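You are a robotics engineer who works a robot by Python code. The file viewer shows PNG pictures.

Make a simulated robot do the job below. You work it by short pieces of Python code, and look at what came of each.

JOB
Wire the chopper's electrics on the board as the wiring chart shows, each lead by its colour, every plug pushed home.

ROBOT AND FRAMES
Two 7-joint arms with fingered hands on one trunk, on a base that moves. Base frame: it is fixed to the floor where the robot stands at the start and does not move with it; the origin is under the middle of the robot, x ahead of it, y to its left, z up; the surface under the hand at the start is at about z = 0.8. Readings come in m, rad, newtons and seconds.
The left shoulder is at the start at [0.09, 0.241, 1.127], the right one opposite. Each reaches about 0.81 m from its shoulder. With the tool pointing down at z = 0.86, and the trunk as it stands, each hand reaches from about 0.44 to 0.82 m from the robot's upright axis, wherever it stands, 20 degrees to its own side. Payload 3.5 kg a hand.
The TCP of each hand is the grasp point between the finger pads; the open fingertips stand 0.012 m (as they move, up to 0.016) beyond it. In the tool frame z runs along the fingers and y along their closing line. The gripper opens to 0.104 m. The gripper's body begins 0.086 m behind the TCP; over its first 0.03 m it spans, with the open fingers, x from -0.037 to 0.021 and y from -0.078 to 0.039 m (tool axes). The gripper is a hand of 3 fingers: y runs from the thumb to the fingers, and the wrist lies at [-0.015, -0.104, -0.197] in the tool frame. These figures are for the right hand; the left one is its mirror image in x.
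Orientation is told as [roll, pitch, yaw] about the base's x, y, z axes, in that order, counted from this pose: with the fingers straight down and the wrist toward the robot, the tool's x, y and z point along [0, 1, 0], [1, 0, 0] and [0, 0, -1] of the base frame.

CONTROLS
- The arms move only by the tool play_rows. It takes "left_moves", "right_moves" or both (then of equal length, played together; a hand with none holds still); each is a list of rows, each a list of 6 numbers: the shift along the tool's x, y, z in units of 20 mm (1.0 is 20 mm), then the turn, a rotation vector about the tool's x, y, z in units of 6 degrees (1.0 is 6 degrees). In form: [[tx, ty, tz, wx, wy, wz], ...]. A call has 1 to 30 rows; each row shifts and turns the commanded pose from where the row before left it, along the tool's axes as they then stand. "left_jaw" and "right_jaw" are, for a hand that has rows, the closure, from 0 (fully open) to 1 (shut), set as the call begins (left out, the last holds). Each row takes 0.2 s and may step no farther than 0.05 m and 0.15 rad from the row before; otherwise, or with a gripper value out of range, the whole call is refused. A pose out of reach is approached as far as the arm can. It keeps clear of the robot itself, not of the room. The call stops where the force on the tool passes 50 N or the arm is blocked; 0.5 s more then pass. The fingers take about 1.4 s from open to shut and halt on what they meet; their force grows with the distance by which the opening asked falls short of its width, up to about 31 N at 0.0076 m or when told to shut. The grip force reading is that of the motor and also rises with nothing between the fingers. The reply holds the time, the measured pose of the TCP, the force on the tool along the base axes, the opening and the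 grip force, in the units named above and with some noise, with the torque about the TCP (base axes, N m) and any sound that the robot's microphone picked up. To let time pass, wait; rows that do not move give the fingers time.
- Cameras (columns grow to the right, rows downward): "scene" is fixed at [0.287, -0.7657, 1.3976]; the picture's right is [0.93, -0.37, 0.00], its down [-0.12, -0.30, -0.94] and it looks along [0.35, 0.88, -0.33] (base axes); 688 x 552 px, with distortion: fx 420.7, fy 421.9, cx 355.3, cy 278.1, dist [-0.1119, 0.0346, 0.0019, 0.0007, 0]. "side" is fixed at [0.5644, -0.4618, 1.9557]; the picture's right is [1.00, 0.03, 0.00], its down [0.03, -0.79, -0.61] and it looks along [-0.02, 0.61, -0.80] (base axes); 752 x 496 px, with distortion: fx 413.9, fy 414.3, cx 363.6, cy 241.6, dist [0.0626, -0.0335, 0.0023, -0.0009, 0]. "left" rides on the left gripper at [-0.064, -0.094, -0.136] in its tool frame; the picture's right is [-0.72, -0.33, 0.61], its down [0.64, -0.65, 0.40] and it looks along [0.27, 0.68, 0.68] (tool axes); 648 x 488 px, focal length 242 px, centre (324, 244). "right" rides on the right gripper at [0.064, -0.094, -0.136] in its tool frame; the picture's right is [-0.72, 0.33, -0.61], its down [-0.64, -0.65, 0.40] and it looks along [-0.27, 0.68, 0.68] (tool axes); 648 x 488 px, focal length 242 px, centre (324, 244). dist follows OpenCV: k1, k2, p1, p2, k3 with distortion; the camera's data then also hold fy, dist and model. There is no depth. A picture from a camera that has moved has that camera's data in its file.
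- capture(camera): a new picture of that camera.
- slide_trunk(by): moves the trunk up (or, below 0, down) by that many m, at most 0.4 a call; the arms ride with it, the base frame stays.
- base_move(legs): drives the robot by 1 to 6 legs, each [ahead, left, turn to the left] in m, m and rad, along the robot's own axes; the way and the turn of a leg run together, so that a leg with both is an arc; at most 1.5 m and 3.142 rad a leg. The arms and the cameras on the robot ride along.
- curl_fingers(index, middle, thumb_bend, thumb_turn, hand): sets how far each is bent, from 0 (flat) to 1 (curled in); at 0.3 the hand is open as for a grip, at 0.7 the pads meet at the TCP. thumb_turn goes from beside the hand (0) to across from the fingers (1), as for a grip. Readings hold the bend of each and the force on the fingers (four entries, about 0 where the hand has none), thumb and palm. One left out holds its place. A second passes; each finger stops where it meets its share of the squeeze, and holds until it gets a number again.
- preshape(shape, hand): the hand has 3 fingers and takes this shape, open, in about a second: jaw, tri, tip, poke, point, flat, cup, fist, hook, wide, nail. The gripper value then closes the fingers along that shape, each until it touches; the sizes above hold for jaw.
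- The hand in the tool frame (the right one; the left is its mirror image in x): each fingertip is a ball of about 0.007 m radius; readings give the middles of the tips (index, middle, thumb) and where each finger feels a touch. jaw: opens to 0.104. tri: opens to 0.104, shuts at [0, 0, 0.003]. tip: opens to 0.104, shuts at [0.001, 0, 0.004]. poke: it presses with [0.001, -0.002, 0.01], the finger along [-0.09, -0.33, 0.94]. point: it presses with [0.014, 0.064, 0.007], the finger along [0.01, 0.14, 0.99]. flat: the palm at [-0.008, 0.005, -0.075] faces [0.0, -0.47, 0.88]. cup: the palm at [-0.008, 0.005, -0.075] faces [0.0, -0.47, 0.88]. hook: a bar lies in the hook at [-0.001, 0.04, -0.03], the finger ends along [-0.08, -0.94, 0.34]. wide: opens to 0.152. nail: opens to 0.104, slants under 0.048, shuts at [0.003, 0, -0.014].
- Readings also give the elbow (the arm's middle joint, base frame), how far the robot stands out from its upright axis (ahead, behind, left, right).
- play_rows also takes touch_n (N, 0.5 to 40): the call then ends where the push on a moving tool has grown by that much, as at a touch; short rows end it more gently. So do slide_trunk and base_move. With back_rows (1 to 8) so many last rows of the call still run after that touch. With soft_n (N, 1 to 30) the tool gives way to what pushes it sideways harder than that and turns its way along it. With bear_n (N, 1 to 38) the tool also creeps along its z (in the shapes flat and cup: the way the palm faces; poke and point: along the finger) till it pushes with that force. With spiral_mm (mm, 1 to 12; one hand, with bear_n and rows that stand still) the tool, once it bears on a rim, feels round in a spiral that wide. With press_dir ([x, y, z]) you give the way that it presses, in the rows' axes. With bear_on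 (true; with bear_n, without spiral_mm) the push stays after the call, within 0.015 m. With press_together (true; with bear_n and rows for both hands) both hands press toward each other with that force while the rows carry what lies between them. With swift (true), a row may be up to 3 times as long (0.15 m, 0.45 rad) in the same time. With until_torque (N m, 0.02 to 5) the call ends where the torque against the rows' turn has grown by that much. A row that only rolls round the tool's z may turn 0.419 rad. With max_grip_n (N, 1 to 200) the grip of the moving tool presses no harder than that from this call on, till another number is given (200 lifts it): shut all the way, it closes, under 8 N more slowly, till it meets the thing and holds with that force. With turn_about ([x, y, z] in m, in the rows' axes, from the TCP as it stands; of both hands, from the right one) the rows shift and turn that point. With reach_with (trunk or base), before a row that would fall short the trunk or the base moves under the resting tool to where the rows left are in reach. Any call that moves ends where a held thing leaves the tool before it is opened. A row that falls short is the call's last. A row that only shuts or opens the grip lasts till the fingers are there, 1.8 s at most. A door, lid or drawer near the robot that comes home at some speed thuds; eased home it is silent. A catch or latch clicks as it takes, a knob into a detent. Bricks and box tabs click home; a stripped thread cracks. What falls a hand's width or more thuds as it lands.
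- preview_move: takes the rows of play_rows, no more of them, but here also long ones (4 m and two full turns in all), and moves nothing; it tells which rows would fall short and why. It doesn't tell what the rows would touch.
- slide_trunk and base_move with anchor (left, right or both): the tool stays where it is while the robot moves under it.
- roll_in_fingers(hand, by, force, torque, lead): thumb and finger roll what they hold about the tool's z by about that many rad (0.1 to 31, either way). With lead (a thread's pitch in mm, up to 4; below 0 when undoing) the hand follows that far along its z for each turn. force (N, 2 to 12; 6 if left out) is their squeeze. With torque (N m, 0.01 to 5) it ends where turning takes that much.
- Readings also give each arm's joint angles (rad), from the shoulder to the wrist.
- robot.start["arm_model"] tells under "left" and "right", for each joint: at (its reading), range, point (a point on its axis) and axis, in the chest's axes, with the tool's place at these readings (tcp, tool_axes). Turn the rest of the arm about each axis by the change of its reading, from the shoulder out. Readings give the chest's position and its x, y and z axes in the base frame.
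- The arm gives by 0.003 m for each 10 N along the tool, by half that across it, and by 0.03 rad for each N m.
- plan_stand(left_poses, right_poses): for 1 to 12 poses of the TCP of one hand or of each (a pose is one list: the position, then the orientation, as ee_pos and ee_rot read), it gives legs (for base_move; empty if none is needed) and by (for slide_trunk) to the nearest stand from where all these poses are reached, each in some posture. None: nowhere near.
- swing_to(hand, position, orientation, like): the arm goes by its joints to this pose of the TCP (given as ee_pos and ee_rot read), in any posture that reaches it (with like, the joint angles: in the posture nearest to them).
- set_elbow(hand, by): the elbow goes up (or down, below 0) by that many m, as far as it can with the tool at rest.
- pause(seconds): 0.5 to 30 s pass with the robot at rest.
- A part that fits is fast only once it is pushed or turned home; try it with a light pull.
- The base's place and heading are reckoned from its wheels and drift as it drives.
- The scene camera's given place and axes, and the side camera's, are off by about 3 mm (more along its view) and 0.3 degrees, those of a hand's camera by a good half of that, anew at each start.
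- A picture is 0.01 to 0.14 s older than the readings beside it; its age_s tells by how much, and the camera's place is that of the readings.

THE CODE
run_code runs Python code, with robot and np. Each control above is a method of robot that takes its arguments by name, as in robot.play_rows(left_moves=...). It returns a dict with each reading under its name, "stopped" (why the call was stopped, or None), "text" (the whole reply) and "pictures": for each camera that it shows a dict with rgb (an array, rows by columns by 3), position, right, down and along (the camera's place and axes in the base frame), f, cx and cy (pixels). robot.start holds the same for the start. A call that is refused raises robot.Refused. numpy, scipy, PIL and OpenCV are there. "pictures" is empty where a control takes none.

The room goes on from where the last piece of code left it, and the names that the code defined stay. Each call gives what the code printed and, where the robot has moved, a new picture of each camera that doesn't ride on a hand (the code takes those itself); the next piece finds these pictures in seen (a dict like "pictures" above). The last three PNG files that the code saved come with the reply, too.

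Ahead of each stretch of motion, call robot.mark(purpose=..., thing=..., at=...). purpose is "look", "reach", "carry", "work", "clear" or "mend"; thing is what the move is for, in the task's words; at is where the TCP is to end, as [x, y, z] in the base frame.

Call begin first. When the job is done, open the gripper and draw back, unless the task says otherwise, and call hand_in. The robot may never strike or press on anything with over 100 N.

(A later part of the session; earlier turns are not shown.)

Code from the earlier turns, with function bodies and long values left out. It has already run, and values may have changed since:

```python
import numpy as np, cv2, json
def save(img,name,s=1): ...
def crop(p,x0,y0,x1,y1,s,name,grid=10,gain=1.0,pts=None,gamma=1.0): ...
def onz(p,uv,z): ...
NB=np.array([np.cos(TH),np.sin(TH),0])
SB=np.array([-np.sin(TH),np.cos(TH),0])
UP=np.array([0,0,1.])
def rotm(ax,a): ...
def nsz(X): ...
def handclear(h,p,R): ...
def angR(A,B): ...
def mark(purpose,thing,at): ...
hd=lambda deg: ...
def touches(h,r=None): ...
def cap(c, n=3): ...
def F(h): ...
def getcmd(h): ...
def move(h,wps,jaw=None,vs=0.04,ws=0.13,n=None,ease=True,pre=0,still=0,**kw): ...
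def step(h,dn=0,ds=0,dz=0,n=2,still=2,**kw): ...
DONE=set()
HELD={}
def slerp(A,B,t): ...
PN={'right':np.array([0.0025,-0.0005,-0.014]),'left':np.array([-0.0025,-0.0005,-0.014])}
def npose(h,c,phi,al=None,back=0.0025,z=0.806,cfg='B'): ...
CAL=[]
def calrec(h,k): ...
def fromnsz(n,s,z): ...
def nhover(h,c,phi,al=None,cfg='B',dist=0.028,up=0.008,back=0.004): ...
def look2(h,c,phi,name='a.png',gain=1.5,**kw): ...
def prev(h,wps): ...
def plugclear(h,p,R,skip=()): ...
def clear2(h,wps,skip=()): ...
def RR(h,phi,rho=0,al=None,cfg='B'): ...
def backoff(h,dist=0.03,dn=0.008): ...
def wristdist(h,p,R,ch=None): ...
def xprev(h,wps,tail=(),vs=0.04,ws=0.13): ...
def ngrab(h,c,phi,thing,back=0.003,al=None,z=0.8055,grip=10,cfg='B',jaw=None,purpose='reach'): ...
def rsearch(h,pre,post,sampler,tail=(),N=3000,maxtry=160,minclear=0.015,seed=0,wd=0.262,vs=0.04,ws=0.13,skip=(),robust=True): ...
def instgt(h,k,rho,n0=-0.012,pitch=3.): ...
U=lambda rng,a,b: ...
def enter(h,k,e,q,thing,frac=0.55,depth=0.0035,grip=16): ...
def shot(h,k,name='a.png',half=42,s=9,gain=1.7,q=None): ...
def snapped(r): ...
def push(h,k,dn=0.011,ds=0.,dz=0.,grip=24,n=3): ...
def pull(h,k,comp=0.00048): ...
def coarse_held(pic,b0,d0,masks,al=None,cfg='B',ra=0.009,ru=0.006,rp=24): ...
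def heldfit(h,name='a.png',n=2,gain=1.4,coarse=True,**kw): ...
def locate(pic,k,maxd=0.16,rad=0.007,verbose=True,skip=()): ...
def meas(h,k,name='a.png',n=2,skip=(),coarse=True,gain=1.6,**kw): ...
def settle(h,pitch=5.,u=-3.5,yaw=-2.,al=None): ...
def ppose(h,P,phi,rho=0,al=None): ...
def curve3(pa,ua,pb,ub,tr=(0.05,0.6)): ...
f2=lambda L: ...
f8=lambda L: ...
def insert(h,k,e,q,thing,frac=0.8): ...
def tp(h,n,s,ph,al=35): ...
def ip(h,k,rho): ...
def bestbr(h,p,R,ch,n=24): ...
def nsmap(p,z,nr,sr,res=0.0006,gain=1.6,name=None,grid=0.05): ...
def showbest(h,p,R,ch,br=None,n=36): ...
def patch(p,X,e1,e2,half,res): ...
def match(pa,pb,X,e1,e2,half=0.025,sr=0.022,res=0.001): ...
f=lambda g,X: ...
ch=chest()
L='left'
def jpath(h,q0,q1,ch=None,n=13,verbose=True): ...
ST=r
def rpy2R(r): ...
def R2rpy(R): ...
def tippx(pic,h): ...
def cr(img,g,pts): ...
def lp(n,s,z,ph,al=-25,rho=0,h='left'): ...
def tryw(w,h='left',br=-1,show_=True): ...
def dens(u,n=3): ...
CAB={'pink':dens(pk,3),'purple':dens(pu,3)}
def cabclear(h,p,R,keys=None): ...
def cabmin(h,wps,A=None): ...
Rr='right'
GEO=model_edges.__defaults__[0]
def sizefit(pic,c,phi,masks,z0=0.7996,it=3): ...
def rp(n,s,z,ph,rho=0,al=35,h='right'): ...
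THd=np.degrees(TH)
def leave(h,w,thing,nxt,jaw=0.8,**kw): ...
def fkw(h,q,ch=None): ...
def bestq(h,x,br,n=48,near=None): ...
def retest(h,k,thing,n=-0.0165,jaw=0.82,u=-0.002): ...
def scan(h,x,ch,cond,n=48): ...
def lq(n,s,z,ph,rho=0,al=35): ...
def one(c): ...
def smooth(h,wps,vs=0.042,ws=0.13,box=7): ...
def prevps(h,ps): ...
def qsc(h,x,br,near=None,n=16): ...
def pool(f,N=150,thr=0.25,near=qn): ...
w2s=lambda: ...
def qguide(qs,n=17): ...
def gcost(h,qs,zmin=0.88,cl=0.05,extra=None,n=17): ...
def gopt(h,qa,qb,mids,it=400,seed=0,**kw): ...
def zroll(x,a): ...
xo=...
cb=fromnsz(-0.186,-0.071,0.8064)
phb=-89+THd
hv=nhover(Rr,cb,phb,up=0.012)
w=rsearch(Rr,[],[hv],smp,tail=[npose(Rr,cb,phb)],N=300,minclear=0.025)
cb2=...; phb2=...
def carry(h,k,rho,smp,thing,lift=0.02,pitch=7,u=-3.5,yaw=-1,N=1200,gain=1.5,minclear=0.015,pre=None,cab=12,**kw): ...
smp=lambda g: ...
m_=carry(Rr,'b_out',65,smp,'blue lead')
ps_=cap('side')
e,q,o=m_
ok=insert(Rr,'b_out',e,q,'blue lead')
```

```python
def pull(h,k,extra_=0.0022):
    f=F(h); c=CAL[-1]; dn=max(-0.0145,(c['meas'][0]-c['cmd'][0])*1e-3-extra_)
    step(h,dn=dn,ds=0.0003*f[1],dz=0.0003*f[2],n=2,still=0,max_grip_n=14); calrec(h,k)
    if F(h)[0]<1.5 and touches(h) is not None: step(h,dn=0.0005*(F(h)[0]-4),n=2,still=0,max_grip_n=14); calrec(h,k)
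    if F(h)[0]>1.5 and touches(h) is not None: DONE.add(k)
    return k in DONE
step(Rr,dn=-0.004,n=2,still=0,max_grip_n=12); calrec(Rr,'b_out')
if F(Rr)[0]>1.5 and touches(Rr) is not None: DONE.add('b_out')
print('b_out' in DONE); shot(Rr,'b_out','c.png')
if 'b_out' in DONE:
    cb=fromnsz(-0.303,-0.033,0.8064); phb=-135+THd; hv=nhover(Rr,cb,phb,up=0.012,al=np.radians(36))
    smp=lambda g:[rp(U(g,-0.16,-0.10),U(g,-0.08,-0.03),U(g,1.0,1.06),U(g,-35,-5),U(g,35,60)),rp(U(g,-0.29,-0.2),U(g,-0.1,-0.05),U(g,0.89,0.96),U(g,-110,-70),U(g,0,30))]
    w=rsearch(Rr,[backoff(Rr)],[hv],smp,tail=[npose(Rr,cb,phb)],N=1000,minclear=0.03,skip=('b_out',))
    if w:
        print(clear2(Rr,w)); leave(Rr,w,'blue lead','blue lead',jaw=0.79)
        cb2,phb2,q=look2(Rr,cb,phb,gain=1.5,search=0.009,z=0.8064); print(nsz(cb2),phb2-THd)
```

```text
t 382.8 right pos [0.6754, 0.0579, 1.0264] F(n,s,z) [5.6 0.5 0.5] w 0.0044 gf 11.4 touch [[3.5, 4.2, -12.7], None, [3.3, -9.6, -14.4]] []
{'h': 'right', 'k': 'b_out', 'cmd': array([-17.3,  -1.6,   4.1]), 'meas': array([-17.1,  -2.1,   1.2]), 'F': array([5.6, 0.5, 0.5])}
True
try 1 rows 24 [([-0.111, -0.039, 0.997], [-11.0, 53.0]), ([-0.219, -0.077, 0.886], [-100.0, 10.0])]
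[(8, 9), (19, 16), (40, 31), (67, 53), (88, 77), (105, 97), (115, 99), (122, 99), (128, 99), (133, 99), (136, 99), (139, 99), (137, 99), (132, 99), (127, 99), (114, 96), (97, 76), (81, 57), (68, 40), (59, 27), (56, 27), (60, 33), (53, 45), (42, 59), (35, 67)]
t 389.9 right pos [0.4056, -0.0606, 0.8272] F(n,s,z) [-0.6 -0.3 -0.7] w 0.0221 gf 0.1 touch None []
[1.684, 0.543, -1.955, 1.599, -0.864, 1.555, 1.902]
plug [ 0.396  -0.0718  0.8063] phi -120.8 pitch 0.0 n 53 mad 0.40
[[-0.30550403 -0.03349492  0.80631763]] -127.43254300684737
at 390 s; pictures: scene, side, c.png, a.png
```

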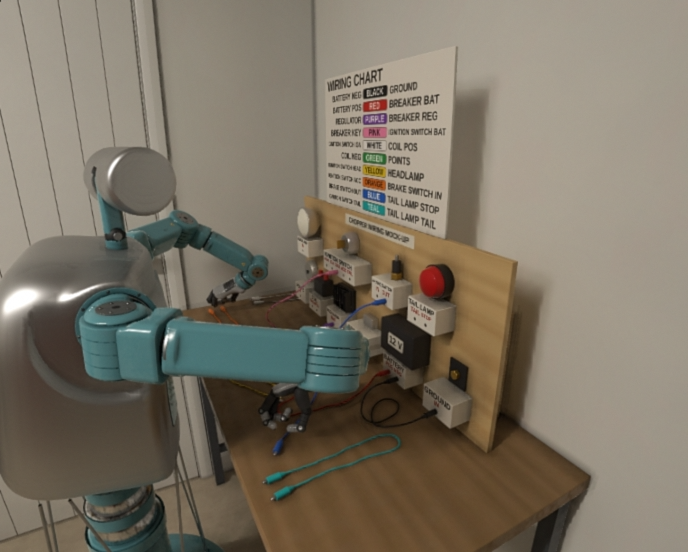

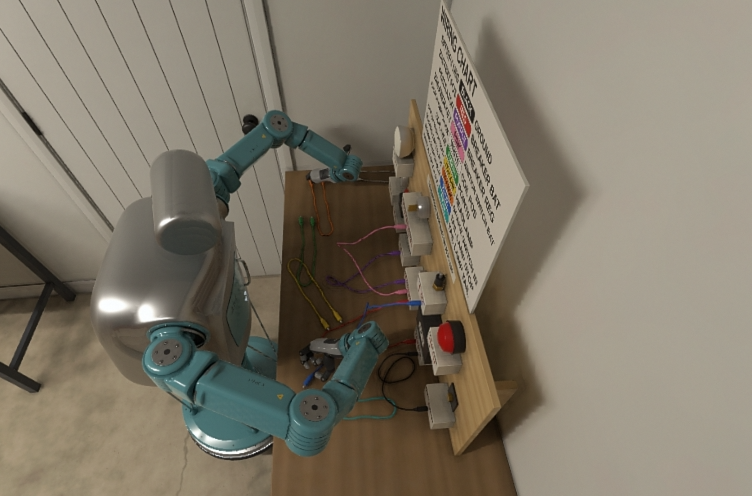

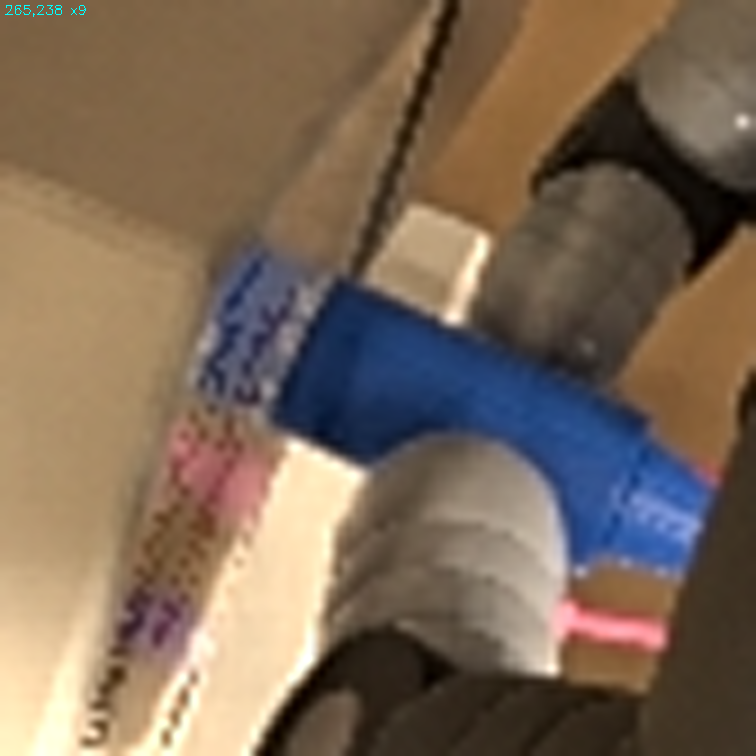

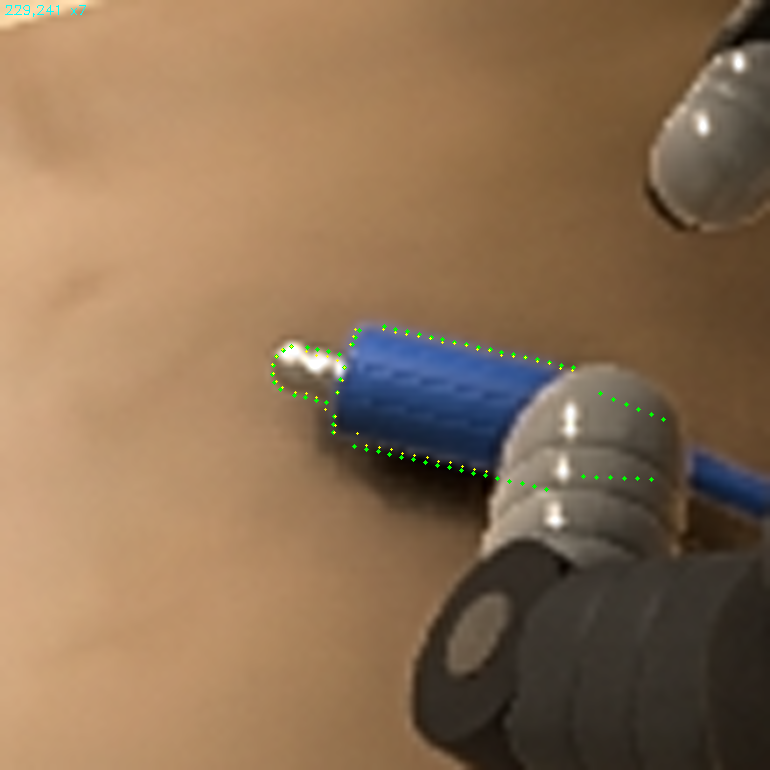

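```python
r=ngrab(Rr,cb2,phb2,'blue lead',back=0.003,z=0.8057,al=np.radians(35))
heldfit(Rr,gain=1.3,name='b.png')
smp=lambda g:[rp(U(g,-0.29,-0.2),U(g,-0.14,-0.06),U(g,0.87,0.96),U(g,-100,-70),U(g,0,35)),rp(U(g,-0.19,-0.11),U(g,-0.15,-0.09),U(g,0.97,1.03),U(g,-45,-15),U(g,35,65))]
m_=carry(Rr,'t_stop',65,smp,'blue lead')
```

```text
t 391.4 right pos [0.393, -0.0737, 0.7942] F(n,s,z) [-0.7 -0.4  9.4] w 0.0232 gf 0.1 touch [[-2.0, 22.1, -7.8], None, [-0.8, -21.1, -7.7]] []
   ff [6.1, 0.1, 0.0, 0.0, 3.2, 0.0] pinch z 0.8072
t 392.7 right pos [0.3917, -0.0744, 0.7934] F(n,s,z) [-1.  -0.1  5.5] w 0.0112 gf 10.1 touch [[2.4, 8.7, -12.2], None, [1.7, -9.5, -14.9]] []
   ff [9.4, 0.1, 0.0, 0.1, 6.7, 0.1] tips [[4.3, 10.5, -15.1], [4.6, -12.5, -15.9]]
ball [24.5  1.8 -1.2] yaw 4.6 (prior -0.3) pitch 4.2 lever 24.8 u -1.3 dy 0.8 n 55 mad 0.26 
at home: hc 10.4 pc 132.4 {'pink': 325, 'purple': 453}
try 1 rows 23 [([-0.226, -0.073, 0.884], [-92.0, 16.0]), ([-0.103, -0.101, 0.989], [-24.0, 50.0])]
clear 33 59 cables 162
t 397.9 right pos [0.671, -0.0944, 1.0261] F(n,s,z) [ 0.9 -0.7 -0.2] w 0.0086 gf 4.6 touch [[2.7, 5.2, -14.2], None, [2.1, -7.3, -12.7]] []
[2.091, 1.068, -1.792, 1.709, -1.293, 1.073, -0.572]
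holes {'t_tail': [-0.1, -0.3], 't_stop': [0.0, 0.1]} true-cmd [-0.8  1.5 -2.9]
ball [26.4  0.8 -2.6] yaw 3.0 (prior -0.3) pitch 13.6 lever 25.7 u -2.7 dy 1.1 n 57 mad 0.60 
ball-hole [-14.1  -4.5  -3.3] axis s,z deg [-7.4 -1.2]
at 399 s; pictures: scene, side, b.png, a.png
```

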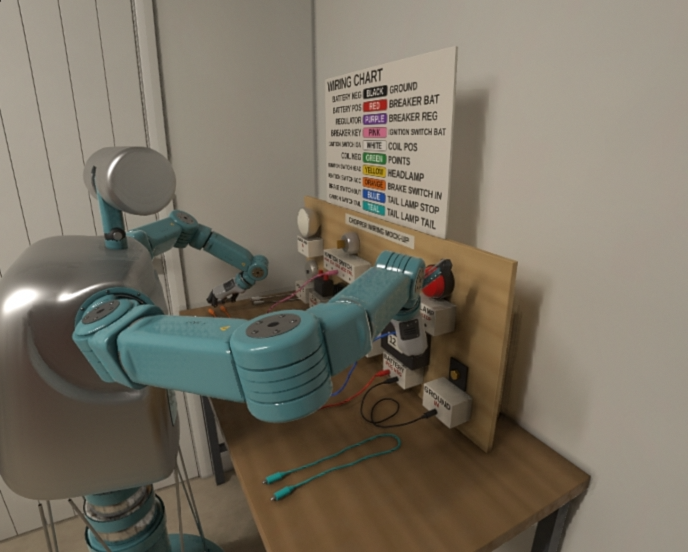

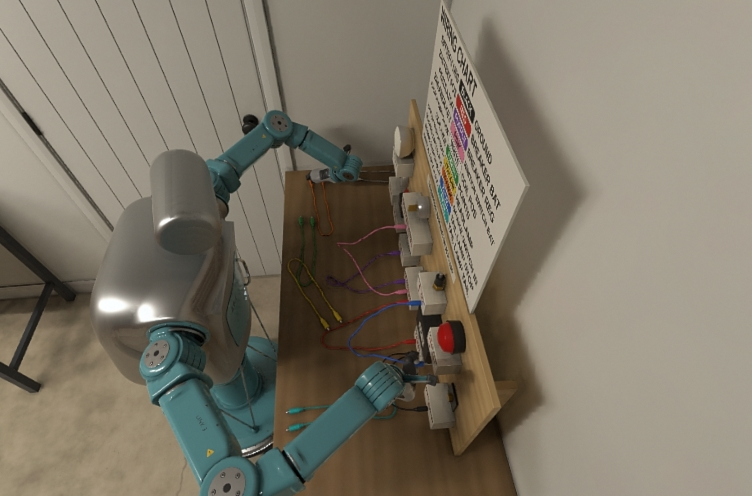

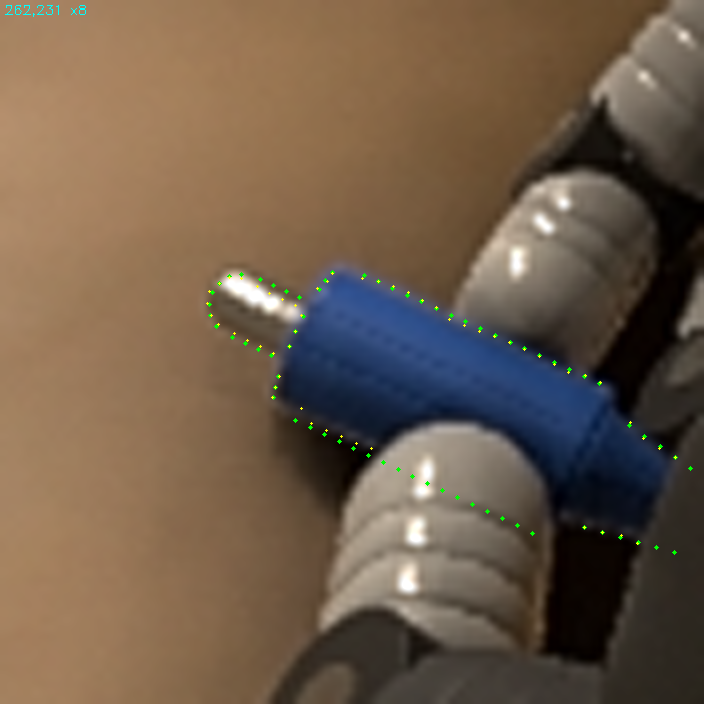

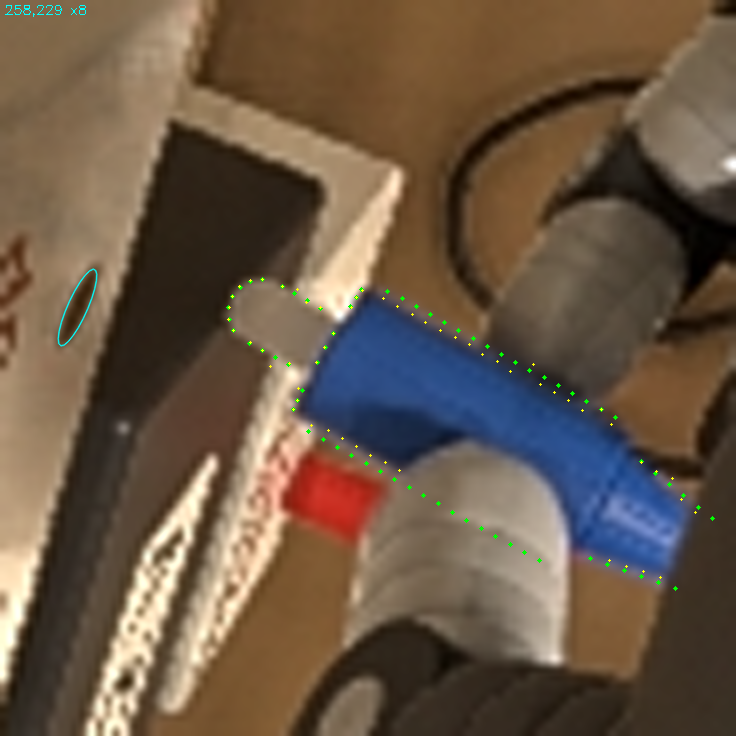

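```python
GEO['RB']=0.0064
e,q,o=meas(Rr,'t_stop',gain=1.5,name='b.png',coarse=False)
ok=insert(Rr,'t_stop',e,q,'blue lead',frac=0.7); print(ok,DONE)
```

```text
holes {'t_tail': [-0.1, -0.3], 't_stop': [0.0, 0.1]} true-cmd [-0.8  1.5 -2.9]
ball [26.3  1.1 -2.1] yaw 3.1 (prior -0.3) pitch 13.4 lever 25.8 u -3.0 dy 1.3 n 57 mad 0.36 
ball-hole [-14.   -4.2  -3.7] axis s,z deg [-7.2 -1.4]
clear 10.0 99.0 every row is in reach
t 400.7 right pos [0.6854, -0.0921, 1.0285] F(n,s,z) [-4.5 -0.1 -1.2] w 0.0079 gf 12.4 touch [[4.1, 5.5, -12.3], None, [3.4, -7.6, -14.2]] []
   ff [7.6, 0.0, 0.1, 0.0, 6.4, 0.1]
t 402.1 right pos [0.6938, -0.0905, 1.0301] F(n,s,z) [-18.8  -1.4  -0.5] w 0.0065 gf 29.6 touch [[2.2, 6.0, -9.4], None, [2.0, -6.0, -11.6]] ['heard: snap']
{'h': 'right', 'k': 't_stop', 'cmd': array([-9.6, -3.1,  4.5]), 'meas': array([-16.4,  -2.7,   1.9]), 'F': array([-18.8,  -1.4,  -0.5])}
t 403.0 right pos [0.6928, -0.0913, 1.0302] F(n,s,z) [ 0.7  0.3 -2. ] w 0.006 gf 15.2 touch [[4.2, 6.6, -11.5], None, [2.3, -5.8, -12.2]] []
{'h': 'right', 'k': 't_stop', 'cmd': array([-18.3,  -3.1,   4.1]), 'meas': array([-16.9,  -3.4,   2. ]), 'F': array([ 0.7,  0.3, -2. ])}
t 403.6 right pos [0.6915, -0.0925, 1.0308] F(n,s,z) [ 4.3 -0.3 -2.3] w 0.0054 gf 13.6 touch [[3.6, 6.5, -10.2], None, [0.8, -6.2, -12.9]] []
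{'h': 'right', 'k': 't_stop', 'cmd': array([-19.3,  -3.1,   4.1]), 'meas': array([-18.3,  -2.7,   2.5]), 'F': array([ 4.3, -0.3, -2.3])}
held True
True {'k_bat', 'bat_pos', 'k_reg', 'i_bat', 'ground', 'bat_neg', 't_stop', 'k_key', 'reg', 'b_out'}
at 404 s; pictures: scene, side, b.png, a.png
```

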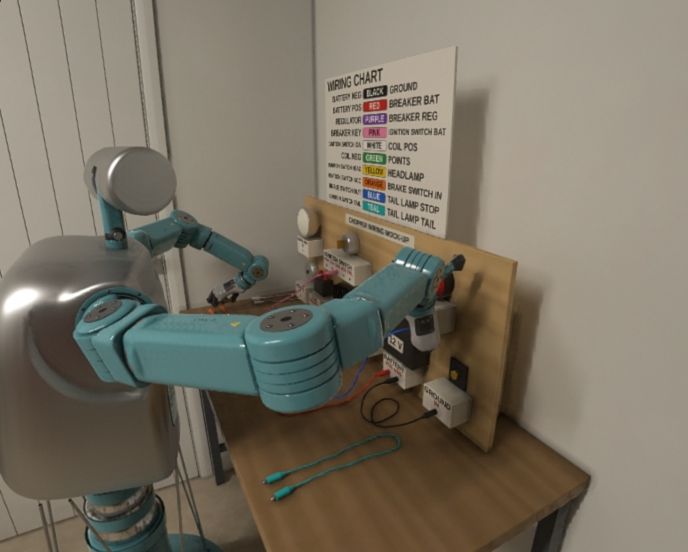

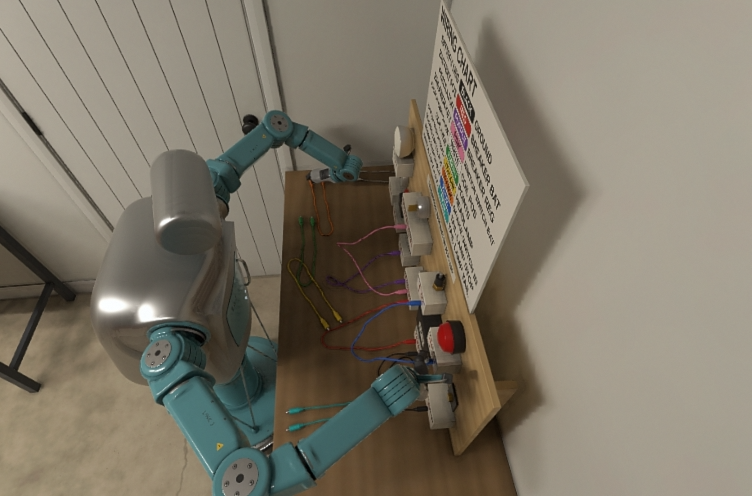

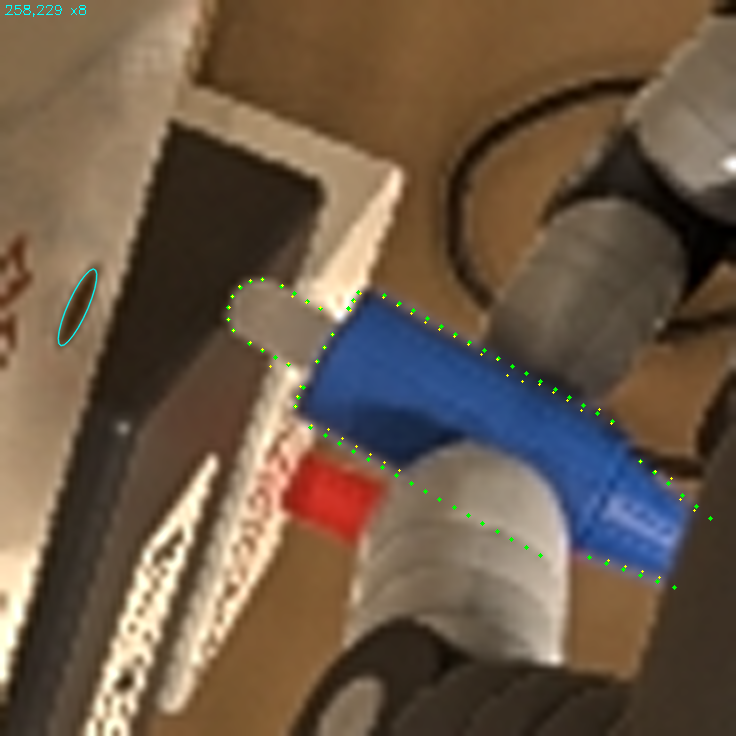

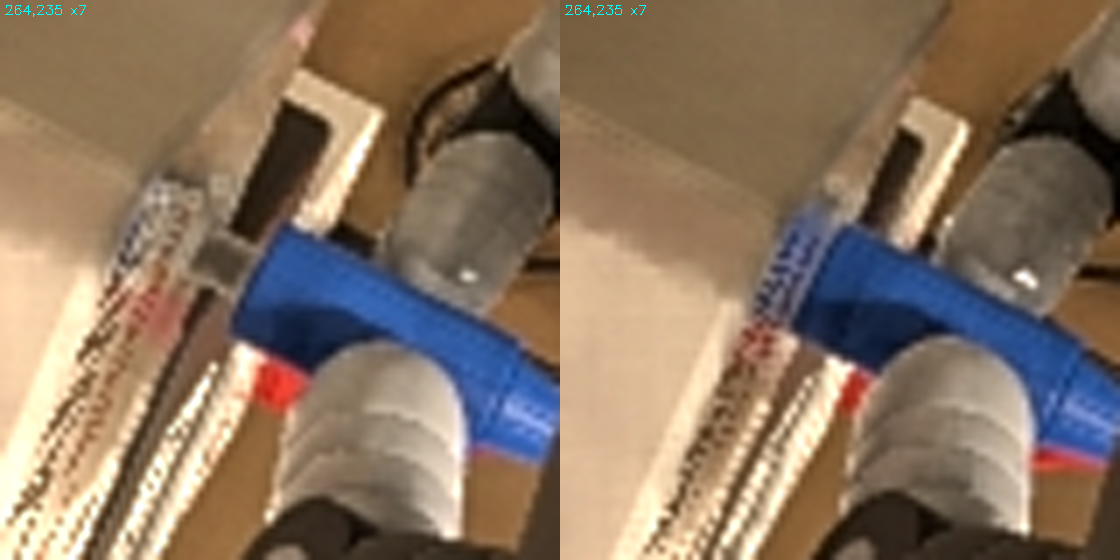

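```python
park=rp(-0.30,-0.23,0.93,-125,5)
smp=lambda g:[rp(U(g,-0.2,-0.13),U(g,-0.22,-0.16),U(g,0.99,1.05),U(g,-55,-20),U(g,25,55))]
w=rsearch(Rr,[backoff(Rr)],[park],smp,N=400,minclear=0.04,skip=('t_stop',))
if w:
    leave(Rr,w,'blue lead',None,jaw=0.79)
    ps_=cap('side'); pc_=cap('scene')
    crop(ps_,310,270,450,400,7,'b.png',gain=1.7,grid=10); crop(pc_,290,270,450,430,6,'c.png',gain=1.6,grid=10)
    GEO['RB']=0.0066
    c_=np.r_[xo[:2],0.8062]+0.002*NB; ph_=np.degrees(xo[2])
    r=ngrab(L,c_,ph_,'orange lead',back=0.003,z=0.8048)
    heldfit(L,gain=1.6); print(ST['left_joint angles'])
```

```text
try 1 rows 22 [([-0.122, -0.162, 1.007], [-14.0, 54.0])]
t 410.3 right pos [0.4235, -0.272, 0.9167] F(n,s,z) [ 0.3 -0.5 -0.1] w 0.0227 gf 0.1 touch None []
[1.998, 1.075, -2.04, 1.815, -1.065, 1.941, 1.576]
t 411.8 left pos [0.3665, 0.7153, 0.7939] F(n,s,z) [-0.2 -0.7 13.1] w 0.02 gf 0.1 touch [[1.7, 20.9, -8.1], [11.0, 4.0, -24.9], [0.8, -19.9, -6.3]] []
   ff [4.9, 5.6, 0.0, 0.0, 3.2, 0.0] pinch z 0.8075
t 413.1 left pos [0.3673, 0.7145, 0.7933] F(n,s,z) [-0.6 -2.2  8.8] w 0.0112 gf 9.9 touch [[-1.1, 9.2, -11.9], [12.2, 2.6, -27.3], [-2.4, -10.3, -12.7]] []
   ff [10.8, 0.5, 0.0, 0.0, 10.2, 0.1] tips [[-3.6, 11.2, -15.6], [-3.4, -11.8, -16.4]]
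ball [-23.8  -1.   -6.4] yaw -1.8 (prior -0.8) pitch 9.9 lever 22.1 u 0.6 dy -0.0 n 45 mad 0.14 
[1.74, 0.967, -2.257, 1.159, -1.59, 1.723, 0.499]
at 413 s; pictures: scene, side, b.png, c.png, a.png
```

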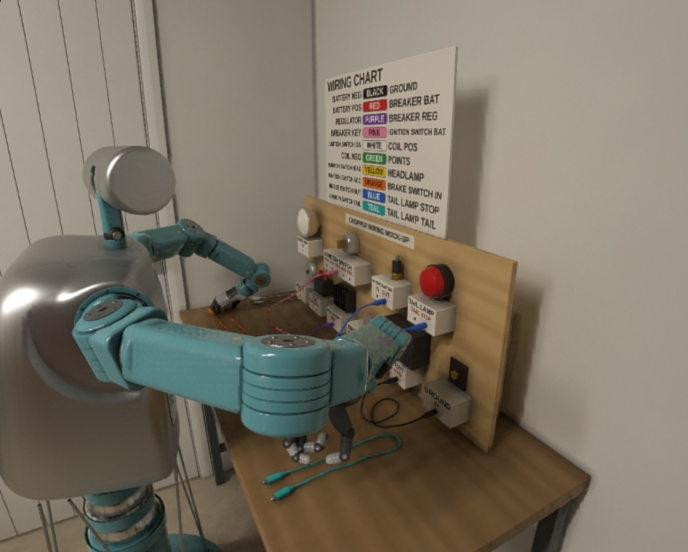

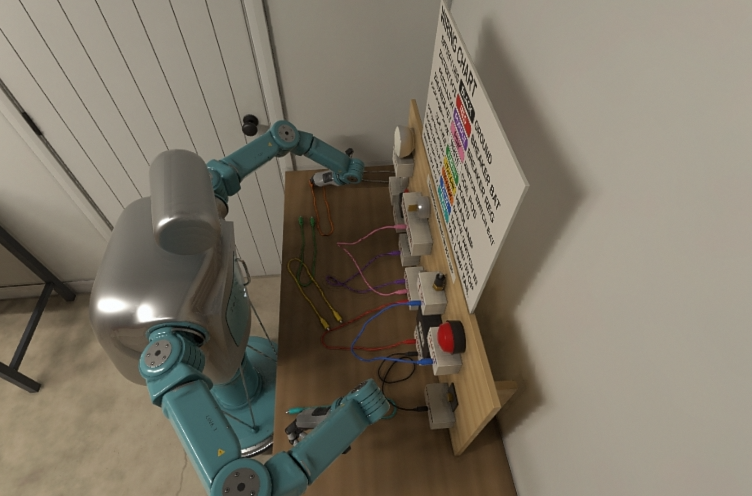

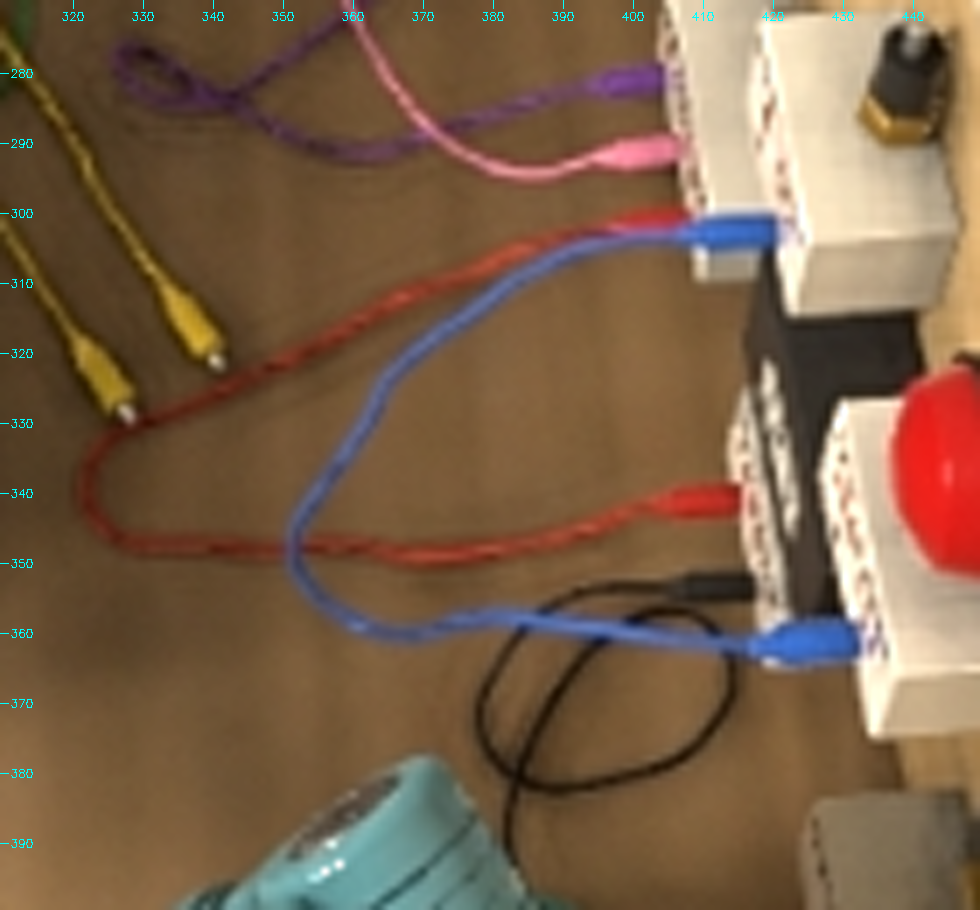

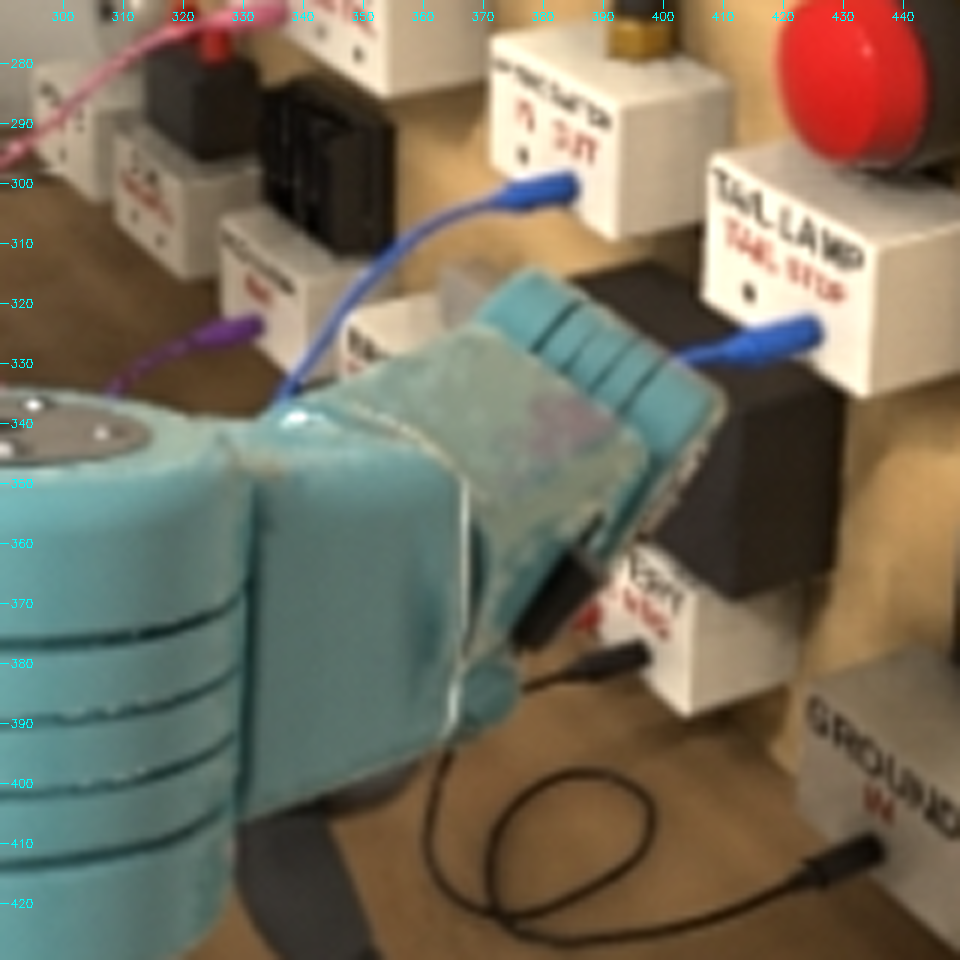

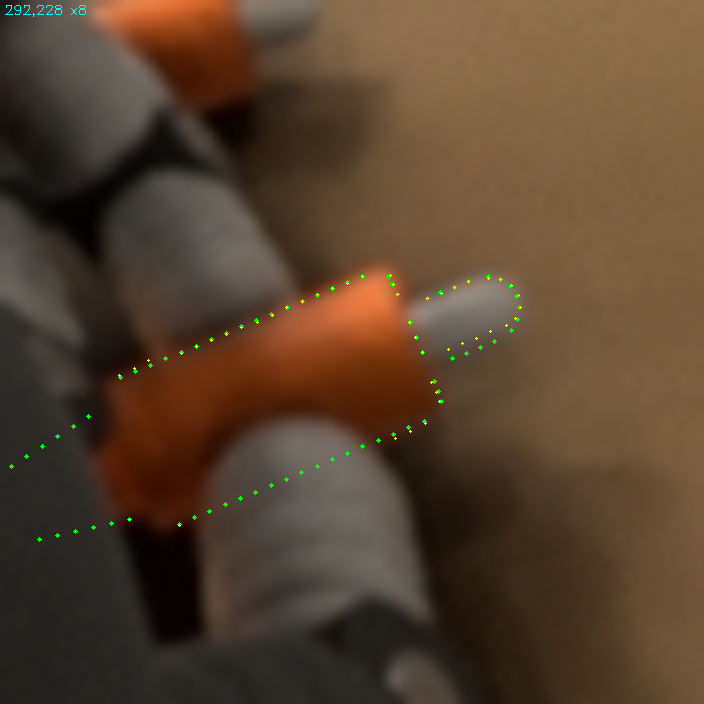

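```python
HO=HELD[L]
for lean in(25,18,12,6):
    for rho in(45,60,75):
        settle(L,pitch=35-lean,u=-3,yaw=0); x_=instgt(L,'b_in',rho,n0=0.007); print(lean,rho,scan(L,x_,ch,lambda q:q[5]>0),'hc %.0f pc %.0f'%(handclear(L,*x_)*1e3,plugclear(L,*x_)*1e3))
    HELD[L]=HO
pr=cap('right',2); save(np.clip(pr['rgb']*1.3,0,255).astype(np.uint8),'a.png',2)
```

```text
25 45 0.41 [2.0, 0.01, -1.62, 1.15, -1.62, 1.4, -0.13] hc 7 pc 17
25 60 0.57 [1.95, 0.17, -1.61, 1.32, -1.58, 1.16, -0.05] hc 7 pc 23
25 75 0.51 [2.12, 0.25, -1.95, 1.44, -1.25, 0.66, -0.07] hc 7 pc 28
18 45 0.39 [2.0, -0.01, -1.62, 1.03, -1.5, 1.42, -0.31] hc 6 pc 17
18 60 0.56 [1.96, 0.16, -1.62, 1.22, -1.43, 1.18, -0.26] hc 6 pc 23
18 75 0.34 [2.25, 0.17, -2.2, 1.34, -0.64, 0.58, -0.59] hc 5 pc 28
12 45 0.35 [1.94, -0.05, -1.5, 0.9, -1.53, 1.53, -0.47] hc 5 pc 17
12 60 0.53 [1.96, 0.13, -1.62, 1.11, -1.31, 1.22, -0.44] hc 5 pc 23
12 75 0.21 [2.28, 0.1, -2.33, 1.24, -0.27, 0.66, -0.95] hc 4 pc 28
6 45 0.29 [1.94, -0.12, -1.49, 0.72, -1.48, 1.59, -0.65] hc -1 pc 17
6 60 0.43 [2.12, 0.04, -1.98, 0.97, -0.83, 1.13, -0.73] hc -3 pc 23
6 75 0.08 [2.28, 0.03, -2.45, 1.11, 0.0, 0.8, -1.2] hc -4 pc 28
at 413 s; pictures: a.png
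```

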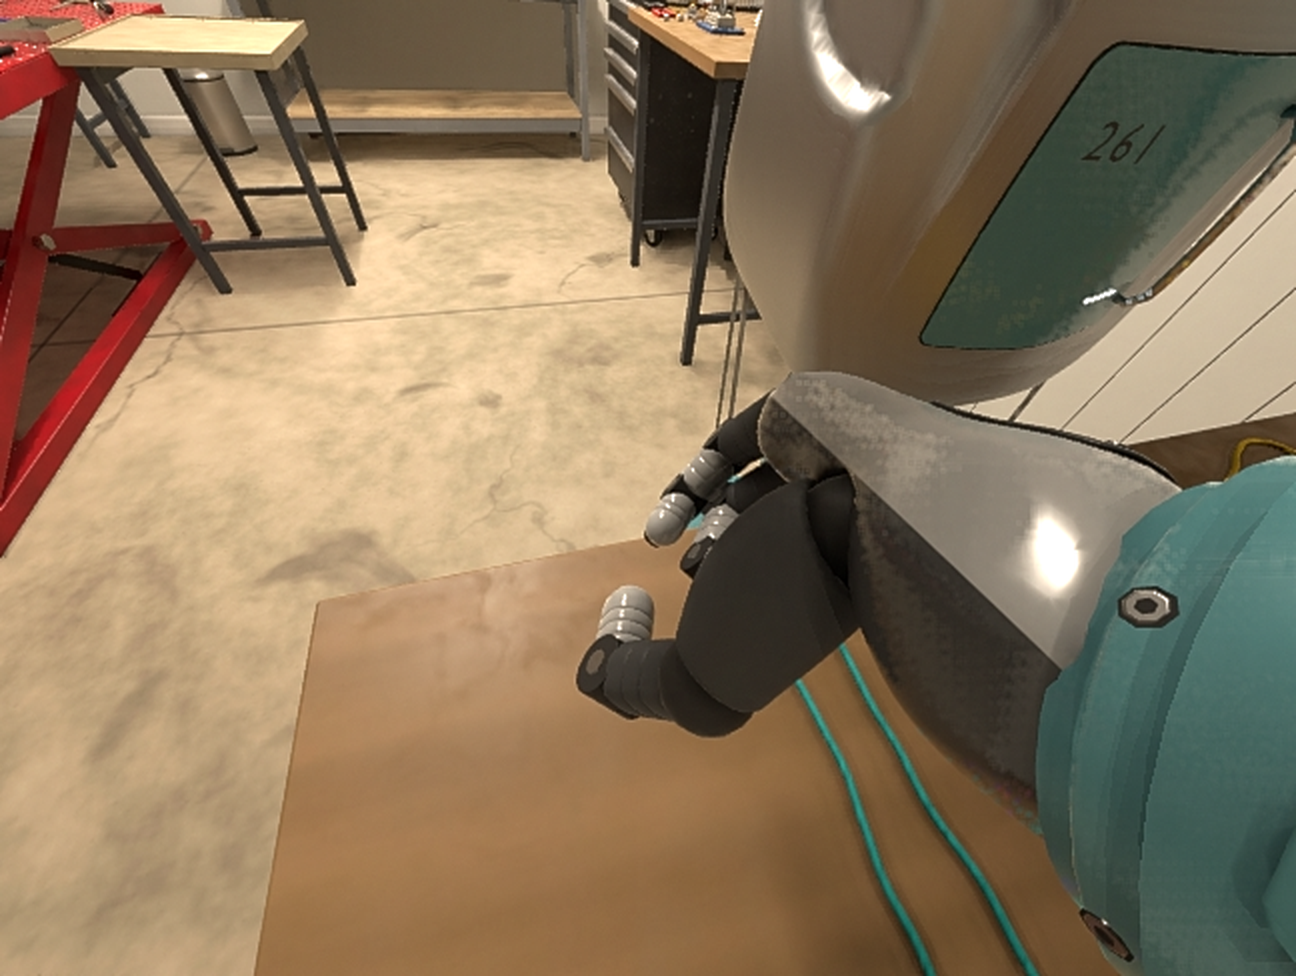

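```python
bl=[(409,302.5,1.033),(398,303,1.028),(386,308,1.005),(374,316,0.97),(365,325,0.935),(358,337,0.895),(351.5,348,0.86),(356,357,0.865),(366,360.5,0.89),(378,357.5,0.94),(390,359,0.985),(404,360.5,1.02),(417,362,1.033)]
CAB['blue']=dens(np.array([onz(ps_,(u,v),z) for u,v,z in bl]).reshape(-1,3),3); print(nsz(CAB['blue'][::3]).round(3).tolist())
def lo(n,s,z,ph,rho,beta=0,al=25,h='left'):
    R=RR(h,ph+THd,rho,np.radians(al)); ax=np.cross(hd(ph+THd),UP); R=rotm(ax,np.radians(beta))@R
    return fromnsz(n,s,z)-R@PN[h],R
def tq(x,h='left'): d=x[1]@HELD[h][1]; return abs(np.cross(d,-UP)@x[1][:,1])
def pool(f,N=120,thr=0.25,near=None,br=1,h='left',tmax=1,hc=0.04):
    out=[]
    for i in range(N):
        x_=f()
        if tq(x_,h)<tmax and handclear(h,*x_)>hc and qsc(h,x_,br,near)[0]>thr: out.append(x_)
    return out
g=np.random.default_rng(3); qm=np.array([2.0,0.6,-1.5,1.5,-1.6,1.2,0.2])
P1=pool(lambda:lo(U(g,-0.23,-0.18),U(g,0.63,0.68),U(g,0.98,1.05),U(g,30,70),U(g,20,60),U(g,0,20)),near=qm,thr=0.2)
P2=pool(lambda:lo(U(g,-0.22,-0.17),U(g,0.56,0.62),U(g,1.25,1.3),U(g,-20,40),U(g,60,95),U(g,10,45)),near=qm,tmax=0.25,N=250)
P3=pool(lambda:lo(U(g,-0.26,-0.22),U(g,0.42,0.5),U(g,1.43,1.45),U(g,-40,30),U(g,60,100),U(g,10,55)),near=qm,tmax=0.2,N=250)
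P4=pool(lambda:lo(U(g,-0.27,-0.24),U(g,0.17,0.22),U(g,1.43,1.45),U(g,-50,20),U(g,60,100),U(g,10,55)),near=qm,tmax=0.2,N=250)
P5=pool(lambda:lo(-0.275,-0.035,1.375,U(g,-50,10),U(g,60,100),U(g,10,55)),near=qm,tmax=0.25,thr=0.15,N=300)
print([len(p) for p in(P1,P2,P3,P4,P5)])
```

```text
[[-0.028, 0.056, 1.033], [-0.055, 0.06, 1.028], [-0.085, 0.061, 1.005], [-0.115, 0.059, 0.97], [-0.139, 0.052, 0.935], [-0.16, 0.038, 0.895], [-0.179, 0.023, 0.86], [-0.169, -0.005, 0.865], [-0.143, -0.027, 0.89], [-0.114, -0.042, 0.94], [-0.089, -0.066, 0.985], [-0.061, -0.085, 1.02], [-0.033, -0.096, 1.033]]
[92, 108, 115, 157, 104]
at 413 s; pictures: none, as the robot has not moved
```

```python
settle(L,pitch=13,u=-3,yaw=0); tgt=instgt(L,'b_in',58,n0=-0.016); HELD[L]=HO
p0,Ra=getcmd(L); pre=[(p0+0.02*UP,Ra)]
cands=[]
for i in range(6000):
    w=[P[g.integers(len(P))] for P in(P1,P2,P3,P4,P5)]; cands.append((sum(angR(a[1],b[1]) for a,b in zip(pre+w,w+[tgt])),w))
cands.sort(key=lambda t:t[0]); found=None; fails={}
for it,(c_,w) in enumerate(cands[:100]):
    land=[(fromnsz(-0.24,0.05,1.24),slerp(w[4][1],tgt[1],0.35)),(fromnsz(-0.14,0.10,1.09),slerp(w[4][1],tgt[1],0.8)),(tgt[0]-0.03*NB,tgt[1]),tgt]
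    ok,t,_=xprev(L,pre+w[:3])
    if ok: ok,t,_=prev(L,pre+w+land+[(tgt[0]+0.032*NB,tgt[1])])
    if ok and min(c[0] for c in clear2(L,pre+w)[3:])>30: found=w; break
    key=t.split('(row')[1][:30] if '(row' in t else t[:40]; fails[key]=fails.get(key,0)+1
print(it,fails)
if found:
    for x_ in w: print(nsz(x_[0])[0].round(3),(np.array([NB,SB,UP])@x_[1]@HELD[L][1]).round(2),'tq %.2f'%tq(x_),showbest(L,*x_,ch,1))
    wo=w; mark('carry','orange lead',tgt[0]); move(L,pre+w[:3],max_grip_n=12,vs=0.036); print(ST['left_joint angles'])
    pm=one('side'); pm2=one('scene'); heldfit(L,name='c.png',n=1,al=np.radians(22))
    crop(pm,230,0,430,320,3,'a.png',gain=1.7,grid=20); crop(pm2,150,80,380,380,3,'b.png',gain=1.7,grid=20)
```

```text
0 {}
[-0.211  0.654  0.991] [0.85 0.52 0.09] tq 0.50 0.52 q[1.2, 2.0, -1.1, 2.1, -1.4, 0.9, -0.6] elb[-0.63, 0.68, 1.2] hc92
[-0.177  0.579  1.251] [0.9  0.23 0.37] tq 0.22 0.65 q[1.1, 1.9, -0.3, 1.8, -0.9, 1.2, -0.9] elb[-0.59, 0.69, 1.2] hc87
[-0.243  0.455  1.446] [0.89 0.25 0.37] tq 0.03 0.60 q[0.2, 1.9, 1.1, 1.6, -0.8, 1.4, -0.3] elb[-0.53, 0.67, 1.26] hc180
[-0.245  0.177  1.448] [ 0.95 -0.11  0.3 ] tq 0.01 0.50 q[2.5, 0.6, -1.0, 1.6, -1.1, 1.4, 0.1] elb[-0.35, 0.54, 1.31] hc288
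[-0.273 -0.049  1.374] [ 0.94 -0.17  0.31] tq 0.10 0.19 q[2.5, 0.0, -1.2, 1.5, -1.4, 1.2, 0.4] elb[-0.33, 0.38, 1.35] hc313
t 419.6 left pos [0.4031, 0.4223, 1.4439] F(n,s,z) [-0.1  0.3  0.7] w 0.0083 gf 5.6 touch [[-2.7, 6.1, -13.3], None, [-4.7, -6.5, -14.4]] []
[2.672, 1.192, -1.141, 1.602, -1.044, 1.618, -0.168]
ball [-22.9  -1.9  -3.2] yaw -5.0 (prior -1.3) pitch -4.3 lever 22.2 u -1.5 dy 0.9 n 51 mad 0.27
at 421 s; pictures: scene, side, c.png, a.png, b.png
```

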